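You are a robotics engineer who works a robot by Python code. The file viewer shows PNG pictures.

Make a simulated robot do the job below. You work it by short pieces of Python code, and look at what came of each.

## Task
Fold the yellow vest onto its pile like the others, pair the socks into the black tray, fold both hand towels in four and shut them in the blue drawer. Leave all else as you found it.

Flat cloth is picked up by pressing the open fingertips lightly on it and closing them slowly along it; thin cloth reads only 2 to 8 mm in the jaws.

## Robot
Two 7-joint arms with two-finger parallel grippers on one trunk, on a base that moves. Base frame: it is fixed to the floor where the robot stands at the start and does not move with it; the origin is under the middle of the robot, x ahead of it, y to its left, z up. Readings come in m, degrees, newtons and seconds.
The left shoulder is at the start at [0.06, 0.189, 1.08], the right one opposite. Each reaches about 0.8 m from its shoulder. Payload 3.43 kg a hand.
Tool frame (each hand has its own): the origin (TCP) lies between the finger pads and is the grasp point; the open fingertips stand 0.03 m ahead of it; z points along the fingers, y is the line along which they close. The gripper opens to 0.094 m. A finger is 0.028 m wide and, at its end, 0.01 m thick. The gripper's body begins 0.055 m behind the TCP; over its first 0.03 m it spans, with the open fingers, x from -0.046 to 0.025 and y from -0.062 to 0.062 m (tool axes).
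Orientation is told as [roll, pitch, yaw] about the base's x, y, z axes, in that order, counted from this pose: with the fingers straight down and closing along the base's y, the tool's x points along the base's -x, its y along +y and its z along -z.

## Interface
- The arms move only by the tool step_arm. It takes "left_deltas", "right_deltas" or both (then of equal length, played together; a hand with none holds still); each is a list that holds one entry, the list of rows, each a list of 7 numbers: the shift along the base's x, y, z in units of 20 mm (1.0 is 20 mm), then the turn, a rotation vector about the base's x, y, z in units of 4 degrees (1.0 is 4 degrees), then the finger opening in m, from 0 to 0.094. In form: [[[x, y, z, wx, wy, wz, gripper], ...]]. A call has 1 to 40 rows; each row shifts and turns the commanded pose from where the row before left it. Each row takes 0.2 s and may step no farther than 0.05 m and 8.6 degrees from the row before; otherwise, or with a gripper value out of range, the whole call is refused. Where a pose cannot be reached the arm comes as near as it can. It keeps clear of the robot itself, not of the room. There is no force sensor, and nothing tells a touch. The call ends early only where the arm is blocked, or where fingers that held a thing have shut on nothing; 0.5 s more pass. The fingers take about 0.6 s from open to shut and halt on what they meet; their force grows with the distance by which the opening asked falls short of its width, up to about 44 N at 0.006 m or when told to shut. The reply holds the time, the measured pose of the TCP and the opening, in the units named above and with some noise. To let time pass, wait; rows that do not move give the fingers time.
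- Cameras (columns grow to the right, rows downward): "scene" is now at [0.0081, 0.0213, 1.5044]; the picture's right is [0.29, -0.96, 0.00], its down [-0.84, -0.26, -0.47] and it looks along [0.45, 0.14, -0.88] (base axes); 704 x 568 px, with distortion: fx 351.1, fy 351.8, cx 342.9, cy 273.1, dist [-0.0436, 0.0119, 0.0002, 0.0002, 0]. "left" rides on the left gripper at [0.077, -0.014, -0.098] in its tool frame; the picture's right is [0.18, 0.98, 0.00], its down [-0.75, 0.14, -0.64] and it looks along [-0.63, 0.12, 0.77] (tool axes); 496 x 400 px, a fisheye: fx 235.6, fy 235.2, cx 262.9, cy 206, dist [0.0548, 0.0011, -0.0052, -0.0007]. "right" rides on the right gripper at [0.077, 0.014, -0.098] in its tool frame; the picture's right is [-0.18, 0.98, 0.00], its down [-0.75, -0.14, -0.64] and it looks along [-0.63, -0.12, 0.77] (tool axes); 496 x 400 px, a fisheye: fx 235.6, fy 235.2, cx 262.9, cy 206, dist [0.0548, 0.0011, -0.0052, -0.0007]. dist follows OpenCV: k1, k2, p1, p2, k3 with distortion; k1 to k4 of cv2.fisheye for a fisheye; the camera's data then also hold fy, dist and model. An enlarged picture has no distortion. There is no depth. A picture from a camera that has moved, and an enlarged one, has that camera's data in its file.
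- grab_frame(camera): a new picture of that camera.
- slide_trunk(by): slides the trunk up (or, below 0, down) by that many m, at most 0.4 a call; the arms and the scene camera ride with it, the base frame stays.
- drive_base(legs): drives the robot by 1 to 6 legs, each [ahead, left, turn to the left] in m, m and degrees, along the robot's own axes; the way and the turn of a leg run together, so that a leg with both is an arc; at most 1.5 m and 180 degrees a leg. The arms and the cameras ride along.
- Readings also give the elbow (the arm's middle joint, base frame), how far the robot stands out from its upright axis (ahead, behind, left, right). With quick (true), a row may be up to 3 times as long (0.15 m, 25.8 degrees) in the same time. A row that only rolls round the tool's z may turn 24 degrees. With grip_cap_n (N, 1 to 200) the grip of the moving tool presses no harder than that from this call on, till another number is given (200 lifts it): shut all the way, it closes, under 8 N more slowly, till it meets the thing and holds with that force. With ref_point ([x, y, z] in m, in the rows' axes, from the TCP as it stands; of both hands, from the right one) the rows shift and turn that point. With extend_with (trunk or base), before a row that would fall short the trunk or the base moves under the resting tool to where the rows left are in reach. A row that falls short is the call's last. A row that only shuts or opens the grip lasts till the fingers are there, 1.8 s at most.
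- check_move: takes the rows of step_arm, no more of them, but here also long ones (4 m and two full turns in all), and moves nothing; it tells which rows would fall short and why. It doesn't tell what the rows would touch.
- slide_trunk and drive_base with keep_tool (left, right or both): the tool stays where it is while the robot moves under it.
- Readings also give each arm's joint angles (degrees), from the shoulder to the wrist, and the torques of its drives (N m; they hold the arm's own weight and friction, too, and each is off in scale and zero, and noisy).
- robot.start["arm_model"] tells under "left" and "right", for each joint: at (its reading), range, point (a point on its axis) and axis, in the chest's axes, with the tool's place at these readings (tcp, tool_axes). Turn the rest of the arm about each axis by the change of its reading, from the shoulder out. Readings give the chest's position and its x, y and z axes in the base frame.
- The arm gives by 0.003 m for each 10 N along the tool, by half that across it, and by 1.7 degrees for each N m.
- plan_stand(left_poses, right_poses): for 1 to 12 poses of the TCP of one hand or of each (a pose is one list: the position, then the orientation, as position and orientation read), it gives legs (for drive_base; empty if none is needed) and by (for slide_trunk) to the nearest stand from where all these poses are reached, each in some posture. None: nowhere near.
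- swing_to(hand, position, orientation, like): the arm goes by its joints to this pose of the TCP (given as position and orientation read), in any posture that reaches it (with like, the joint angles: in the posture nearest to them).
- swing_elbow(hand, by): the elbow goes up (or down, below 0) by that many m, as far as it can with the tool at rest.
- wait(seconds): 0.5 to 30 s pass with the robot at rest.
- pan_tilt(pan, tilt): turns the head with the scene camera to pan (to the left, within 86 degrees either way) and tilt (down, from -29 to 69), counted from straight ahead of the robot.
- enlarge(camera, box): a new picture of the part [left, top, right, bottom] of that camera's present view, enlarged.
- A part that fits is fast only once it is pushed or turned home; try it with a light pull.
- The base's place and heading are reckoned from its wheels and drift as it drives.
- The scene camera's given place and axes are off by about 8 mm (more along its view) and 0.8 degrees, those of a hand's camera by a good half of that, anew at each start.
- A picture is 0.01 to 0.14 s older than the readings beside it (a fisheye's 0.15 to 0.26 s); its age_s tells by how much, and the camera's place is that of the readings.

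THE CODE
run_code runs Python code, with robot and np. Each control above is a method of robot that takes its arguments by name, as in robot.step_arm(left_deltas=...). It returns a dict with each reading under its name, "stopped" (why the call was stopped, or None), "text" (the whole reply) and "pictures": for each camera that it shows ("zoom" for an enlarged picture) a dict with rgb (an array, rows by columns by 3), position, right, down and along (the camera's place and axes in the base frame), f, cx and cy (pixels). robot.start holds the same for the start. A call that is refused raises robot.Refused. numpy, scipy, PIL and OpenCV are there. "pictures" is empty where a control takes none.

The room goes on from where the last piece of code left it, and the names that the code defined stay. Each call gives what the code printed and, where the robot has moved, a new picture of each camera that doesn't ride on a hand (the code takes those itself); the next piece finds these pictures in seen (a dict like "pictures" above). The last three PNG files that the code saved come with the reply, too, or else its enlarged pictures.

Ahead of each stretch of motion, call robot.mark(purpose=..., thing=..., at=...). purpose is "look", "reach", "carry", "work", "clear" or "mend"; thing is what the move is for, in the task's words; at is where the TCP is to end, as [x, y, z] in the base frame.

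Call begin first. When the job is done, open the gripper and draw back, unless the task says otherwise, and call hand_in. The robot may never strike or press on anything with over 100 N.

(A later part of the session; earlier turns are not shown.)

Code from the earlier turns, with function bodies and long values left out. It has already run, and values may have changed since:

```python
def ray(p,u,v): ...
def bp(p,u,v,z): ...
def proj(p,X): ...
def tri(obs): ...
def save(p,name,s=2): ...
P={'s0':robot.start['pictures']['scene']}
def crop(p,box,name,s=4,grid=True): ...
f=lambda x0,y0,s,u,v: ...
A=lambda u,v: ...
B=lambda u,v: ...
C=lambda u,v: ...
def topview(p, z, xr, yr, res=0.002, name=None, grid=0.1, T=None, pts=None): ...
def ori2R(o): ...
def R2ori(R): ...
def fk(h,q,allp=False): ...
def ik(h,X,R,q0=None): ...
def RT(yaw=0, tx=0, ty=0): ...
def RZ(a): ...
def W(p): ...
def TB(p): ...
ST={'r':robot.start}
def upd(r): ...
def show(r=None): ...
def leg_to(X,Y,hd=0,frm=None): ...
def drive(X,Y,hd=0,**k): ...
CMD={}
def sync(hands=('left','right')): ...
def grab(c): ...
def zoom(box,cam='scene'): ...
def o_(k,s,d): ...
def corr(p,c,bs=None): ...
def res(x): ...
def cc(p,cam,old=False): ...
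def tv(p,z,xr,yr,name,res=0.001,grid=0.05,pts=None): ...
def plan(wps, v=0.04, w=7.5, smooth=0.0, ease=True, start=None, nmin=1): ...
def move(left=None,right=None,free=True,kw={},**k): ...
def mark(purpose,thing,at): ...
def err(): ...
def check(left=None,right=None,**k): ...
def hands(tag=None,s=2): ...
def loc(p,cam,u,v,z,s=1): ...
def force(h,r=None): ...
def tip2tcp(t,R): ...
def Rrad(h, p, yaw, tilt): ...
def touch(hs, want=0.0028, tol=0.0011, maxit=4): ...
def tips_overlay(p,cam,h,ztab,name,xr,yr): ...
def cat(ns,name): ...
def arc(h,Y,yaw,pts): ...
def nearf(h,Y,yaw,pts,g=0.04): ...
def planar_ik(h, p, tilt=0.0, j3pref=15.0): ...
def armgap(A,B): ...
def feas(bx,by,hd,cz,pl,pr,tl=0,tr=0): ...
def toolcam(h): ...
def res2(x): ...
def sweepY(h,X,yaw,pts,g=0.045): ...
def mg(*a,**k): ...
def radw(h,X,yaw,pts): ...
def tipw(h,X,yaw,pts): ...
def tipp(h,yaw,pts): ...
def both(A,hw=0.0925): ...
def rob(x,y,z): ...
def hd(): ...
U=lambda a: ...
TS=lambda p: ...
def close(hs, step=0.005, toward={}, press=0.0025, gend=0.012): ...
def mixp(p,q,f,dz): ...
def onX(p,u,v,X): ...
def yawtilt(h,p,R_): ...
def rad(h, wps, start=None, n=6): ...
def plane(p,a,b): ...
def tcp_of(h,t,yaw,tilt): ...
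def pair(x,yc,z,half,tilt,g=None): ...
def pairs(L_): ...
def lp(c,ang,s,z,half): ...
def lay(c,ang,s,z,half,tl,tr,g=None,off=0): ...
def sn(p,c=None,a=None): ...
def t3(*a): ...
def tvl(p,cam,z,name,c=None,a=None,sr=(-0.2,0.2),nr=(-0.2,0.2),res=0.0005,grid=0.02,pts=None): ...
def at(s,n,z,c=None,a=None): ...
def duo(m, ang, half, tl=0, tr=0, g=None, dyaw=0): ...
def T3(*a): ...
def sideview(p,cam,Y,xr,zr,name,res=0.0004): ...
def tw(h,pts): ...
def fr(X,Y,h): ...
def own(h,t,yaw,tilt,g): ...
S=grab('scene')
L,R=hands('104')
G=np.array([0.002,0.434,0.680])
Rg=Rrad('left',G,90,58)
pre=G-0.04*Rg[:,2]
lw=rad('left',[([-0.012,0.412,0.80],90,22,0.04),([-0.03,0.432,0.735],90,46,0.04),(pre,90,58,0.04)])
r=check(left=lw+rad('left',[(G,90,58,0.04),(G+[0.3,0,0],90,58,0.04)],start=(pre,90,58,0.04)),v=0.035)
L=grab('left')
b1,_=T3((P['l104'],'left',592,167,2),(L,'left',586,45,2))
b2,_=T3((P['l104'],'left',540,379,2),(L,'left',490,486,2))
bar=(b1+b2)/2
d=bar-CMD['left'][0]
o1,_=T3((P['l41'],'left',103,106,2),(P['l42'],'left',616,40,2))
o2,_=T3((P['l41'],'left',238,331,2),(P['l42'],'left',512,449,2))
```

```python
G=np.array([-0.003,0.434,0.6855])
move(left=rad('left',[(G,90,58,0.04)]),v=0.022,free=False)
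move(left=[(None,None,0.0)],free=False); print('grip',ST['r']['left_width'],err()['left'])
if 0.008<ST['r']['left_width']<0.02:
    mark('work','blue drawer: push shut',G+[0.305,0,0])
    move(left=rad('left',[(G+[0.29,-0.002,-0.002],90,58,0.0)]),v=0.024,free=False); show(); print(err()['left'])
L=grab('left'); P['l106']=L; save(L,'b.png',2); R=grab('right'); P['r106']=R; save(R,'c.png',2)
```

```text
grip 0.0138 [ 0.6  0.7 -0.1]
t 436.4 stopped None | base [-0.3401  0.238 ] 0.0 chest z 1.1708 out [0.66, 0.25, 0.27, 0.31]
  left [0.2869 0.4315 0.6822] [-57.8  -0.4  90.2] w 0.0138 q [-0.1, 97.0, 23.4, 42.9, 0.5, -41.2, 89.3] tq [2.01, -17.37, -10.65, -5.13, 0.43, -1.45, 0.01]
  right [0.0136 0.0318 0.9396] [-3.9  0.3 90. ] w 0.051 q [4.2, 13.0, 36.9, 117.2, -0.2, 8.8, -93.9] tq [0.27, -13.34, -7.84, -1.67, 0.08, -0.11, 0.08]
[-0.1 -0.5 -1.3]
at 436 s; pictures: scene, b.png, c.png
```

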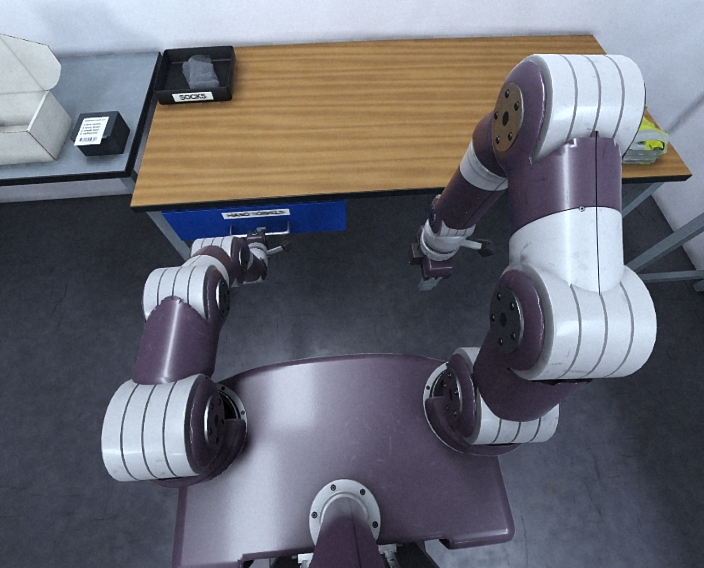

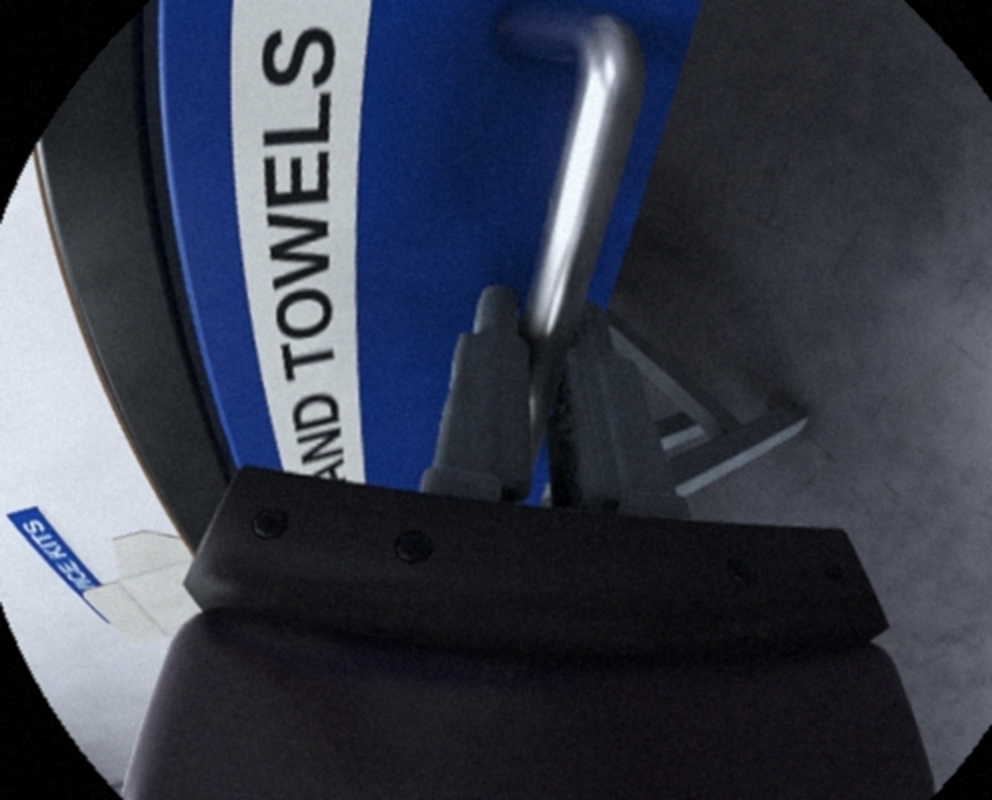

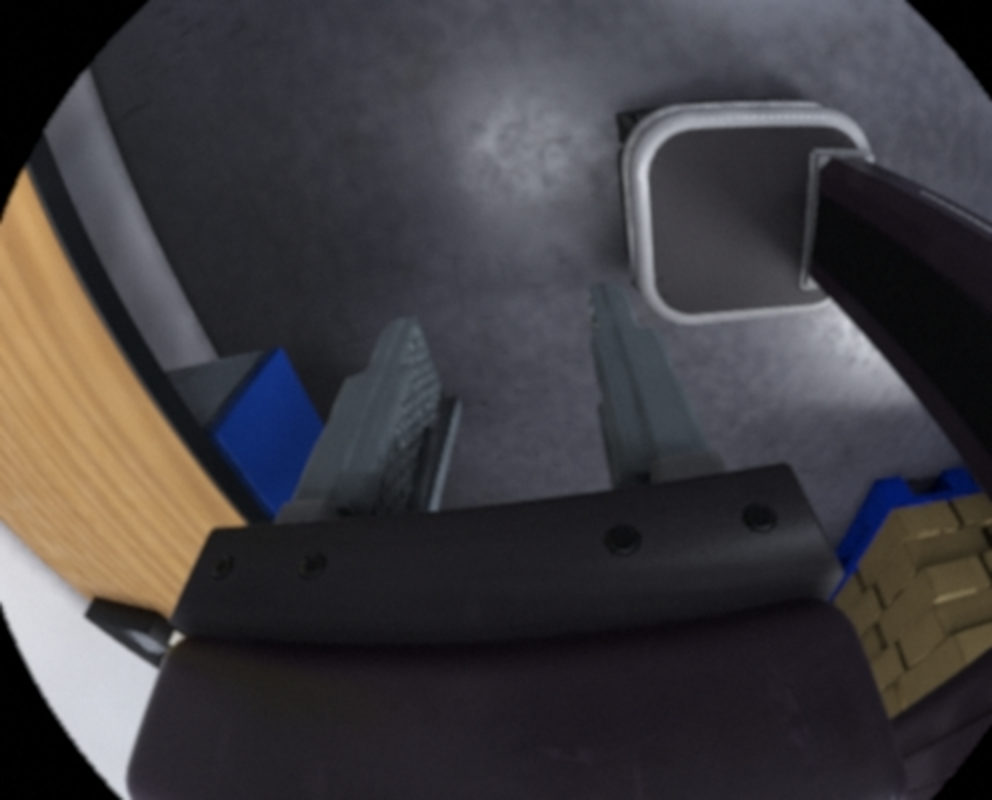

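```python
zr=zoom((80,160,170,240),'right'); save(zr,'a.png',1.3)
for it in range(4):
    e=err()['left']
    if e[0]<-2.5: break
    step=0.012 if it==0 else 0.005
    move(left=[(CMD['left'][0]+[step,0,0],None,None)],v=0.008,free=False); print(TB(ST['r']['left_position']).round(4),err()['left'],ST['r']['left_joint torques'])
zr=zoom((80,160,170,240),'right'); save(zr,'b.png',1.3)
L=grab('left'); P['l107']=L; save(L,'c.png',2)
```

```text
[0.2937 0.4316 0.6819] [-5.3 -0.4 -1.6] [2.97, -21.5, -13.92, -7.51, 0.59, -2.23, 0.01]
at 437 s; pictures: scene, a.png, b.png, c.png
```

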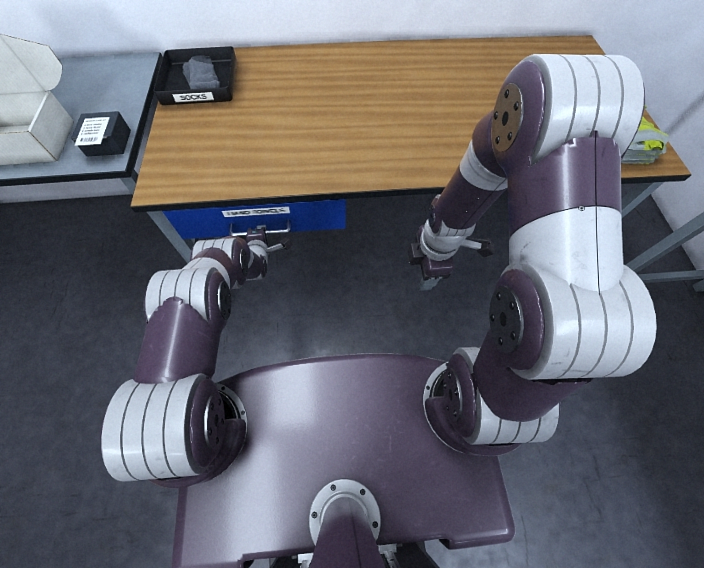

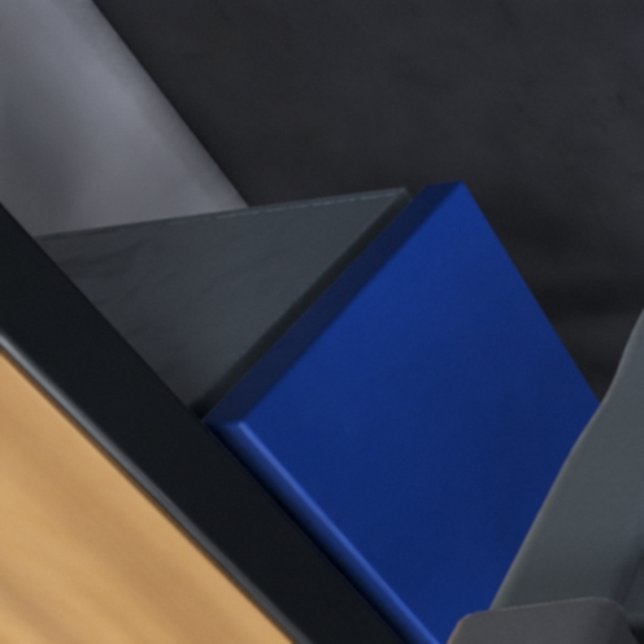

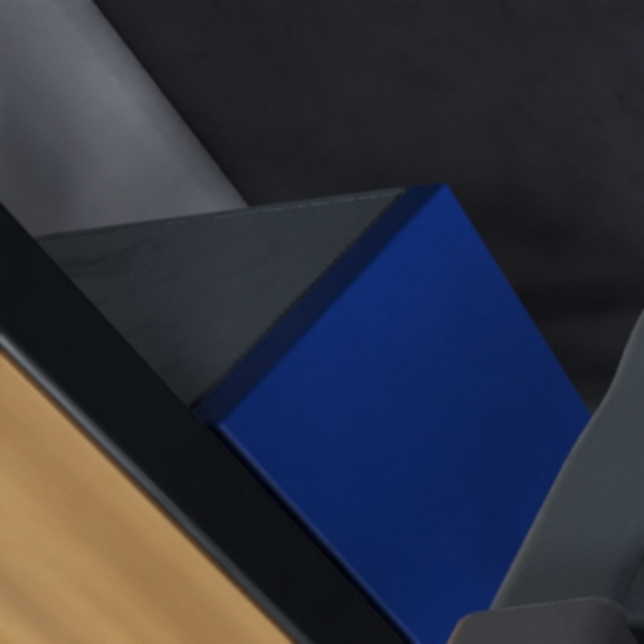

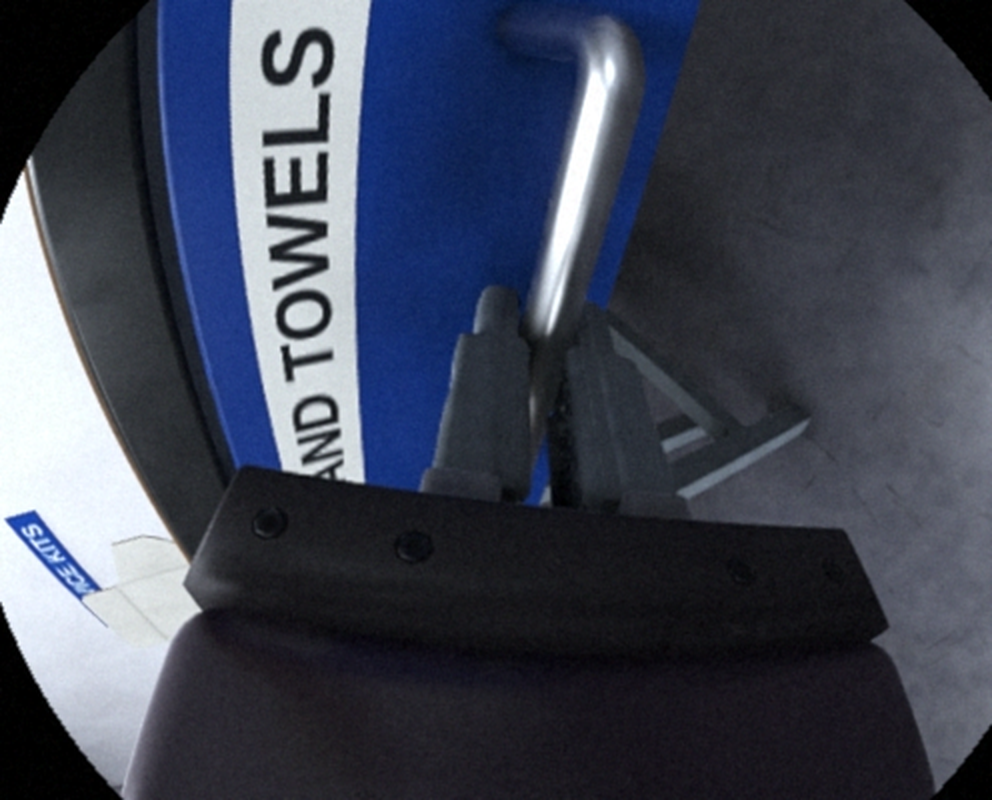

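```python
mark('clear','blue drawer handle',[0.06,0.43,0.90])
p=TB(ST['r']['left_position']); Rg=CMD['left'][1]
move(left=[(p+[0.001,0,0],None,0.042)],free=False,nmin=3)
lw=rad('left',[(p-0.05*Rg[:,2],90,58,0.042),([0.15,0.432,0.78],90,35,0.06),([0.06,0.43,0.90],90,8,0.08)])
r=check(left=lw,v=0.04)
if 'every row' in r['text']:
    move(left=lw,v=0.04,smooth=0.4,free=False); show()
S=grab('scene'); P['s108']=S; save(S,'a.png',2)
zr=zoom((80,160,170,240),'right'); save(zr,'b.png',1.0)
z=zoom((140,30,260,120)); save(z,'c.png',1.2)
```

```text
10 rows: every row is in reach
t 440.6 stopped None | base [-0.3401  0.238 ] 0.0 chest z 1.1743 out [0.46, 0.25, 0.27, 0.31]
  left [0.0614 0.4302 0.8991] [-7.9  0.  90. ] w 0.0807 q [-0.1, 28.5, 31.2, 111.0, 1.0, 1.4, 89.0] tq [0.25, -10.65, -8.26, -2.07, -0.06, -0.02, 0.1]
  right [0.0134 0.0321 0.9398] [-3.9  0.3 90. ] w 0.051 q [4.2, 11.5, 40.6, 114.6, -0.2, 9.3, -93.9] tq [-0.02, -13.37, -7.68, -1.54, -0.01, -0.13, 0.12]
at 441 s; pictures: scene, a.png, b.png, c.png
```

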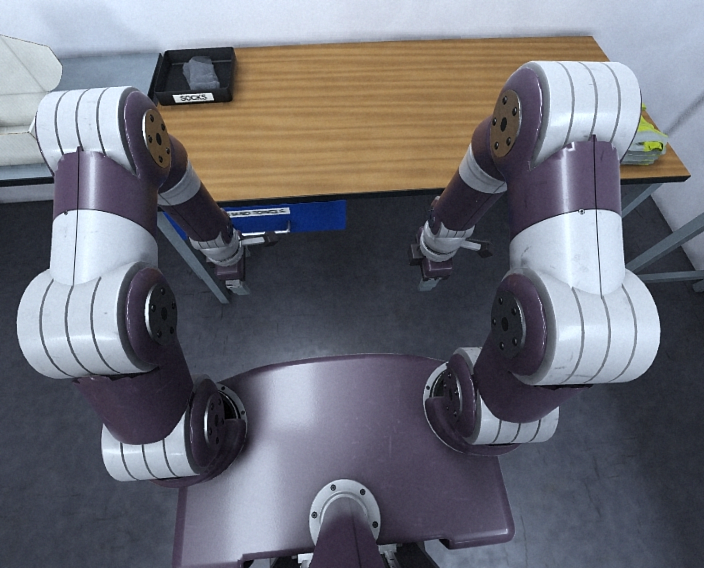

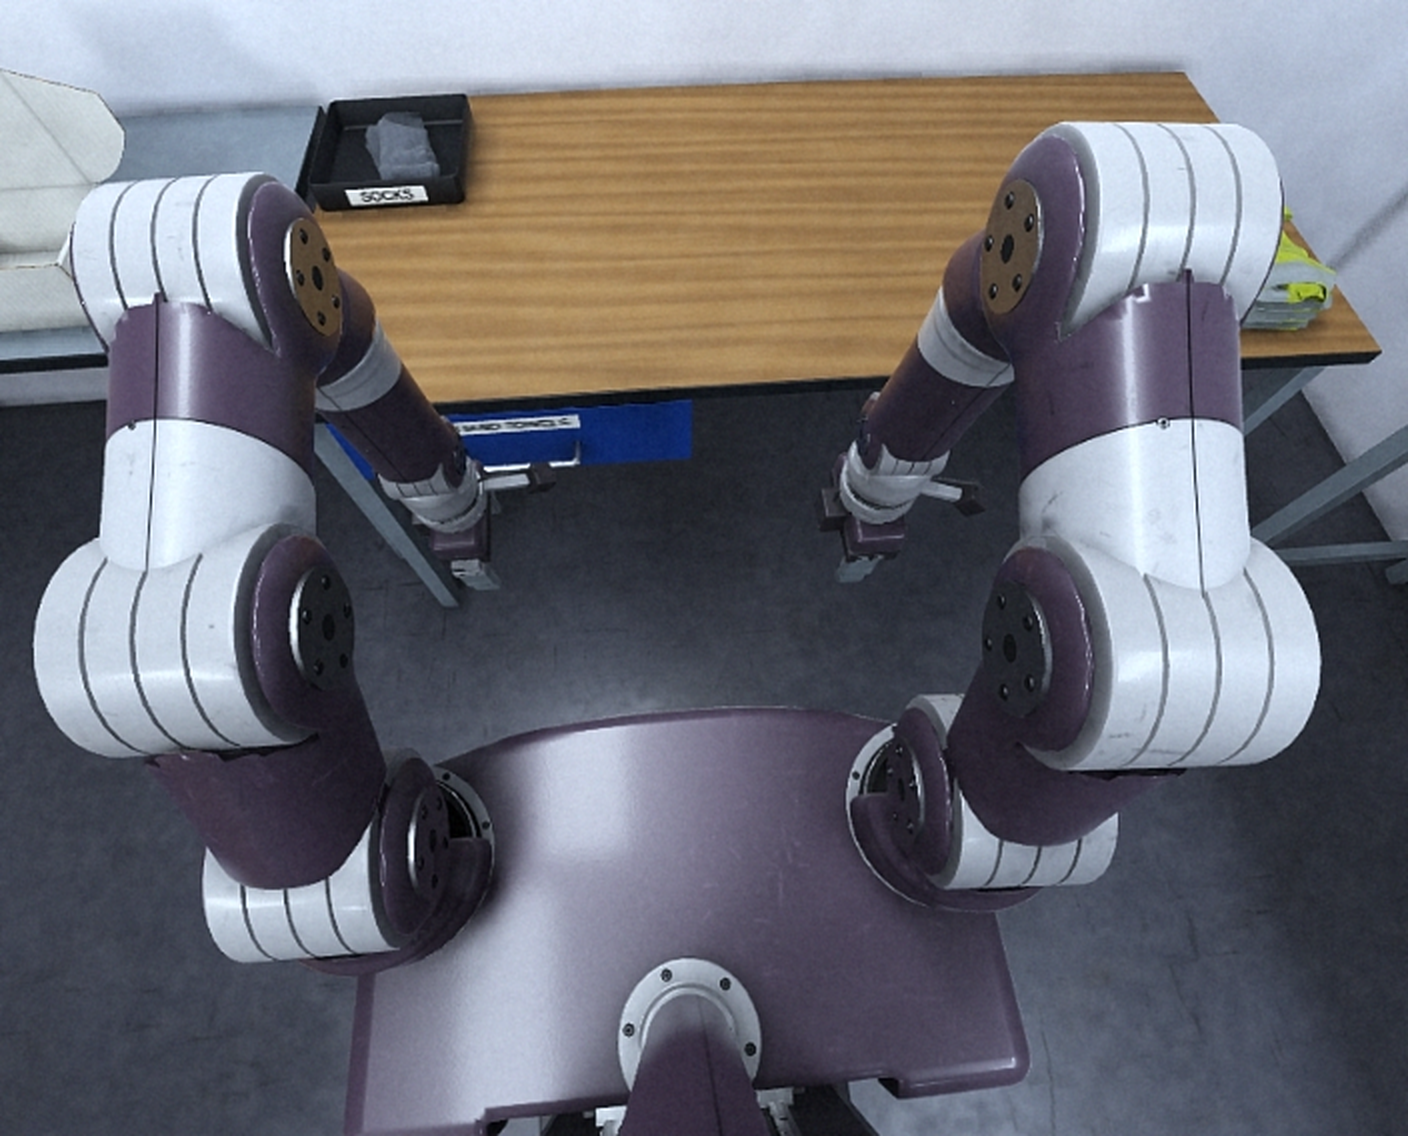

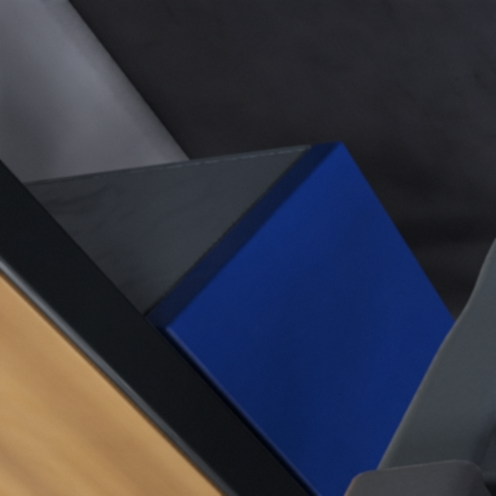

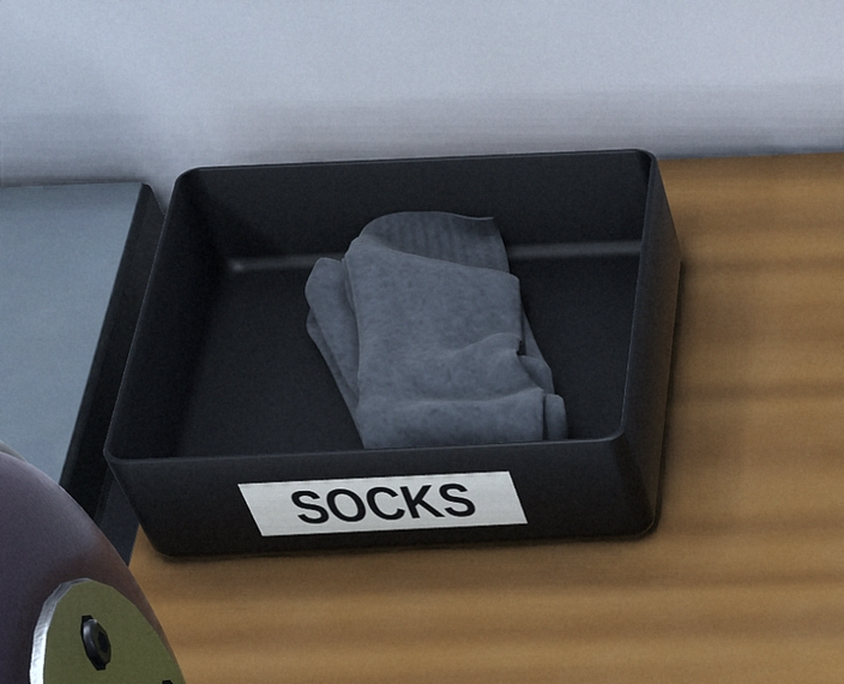

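Request:
hand_in()

```text
Handed in.
```

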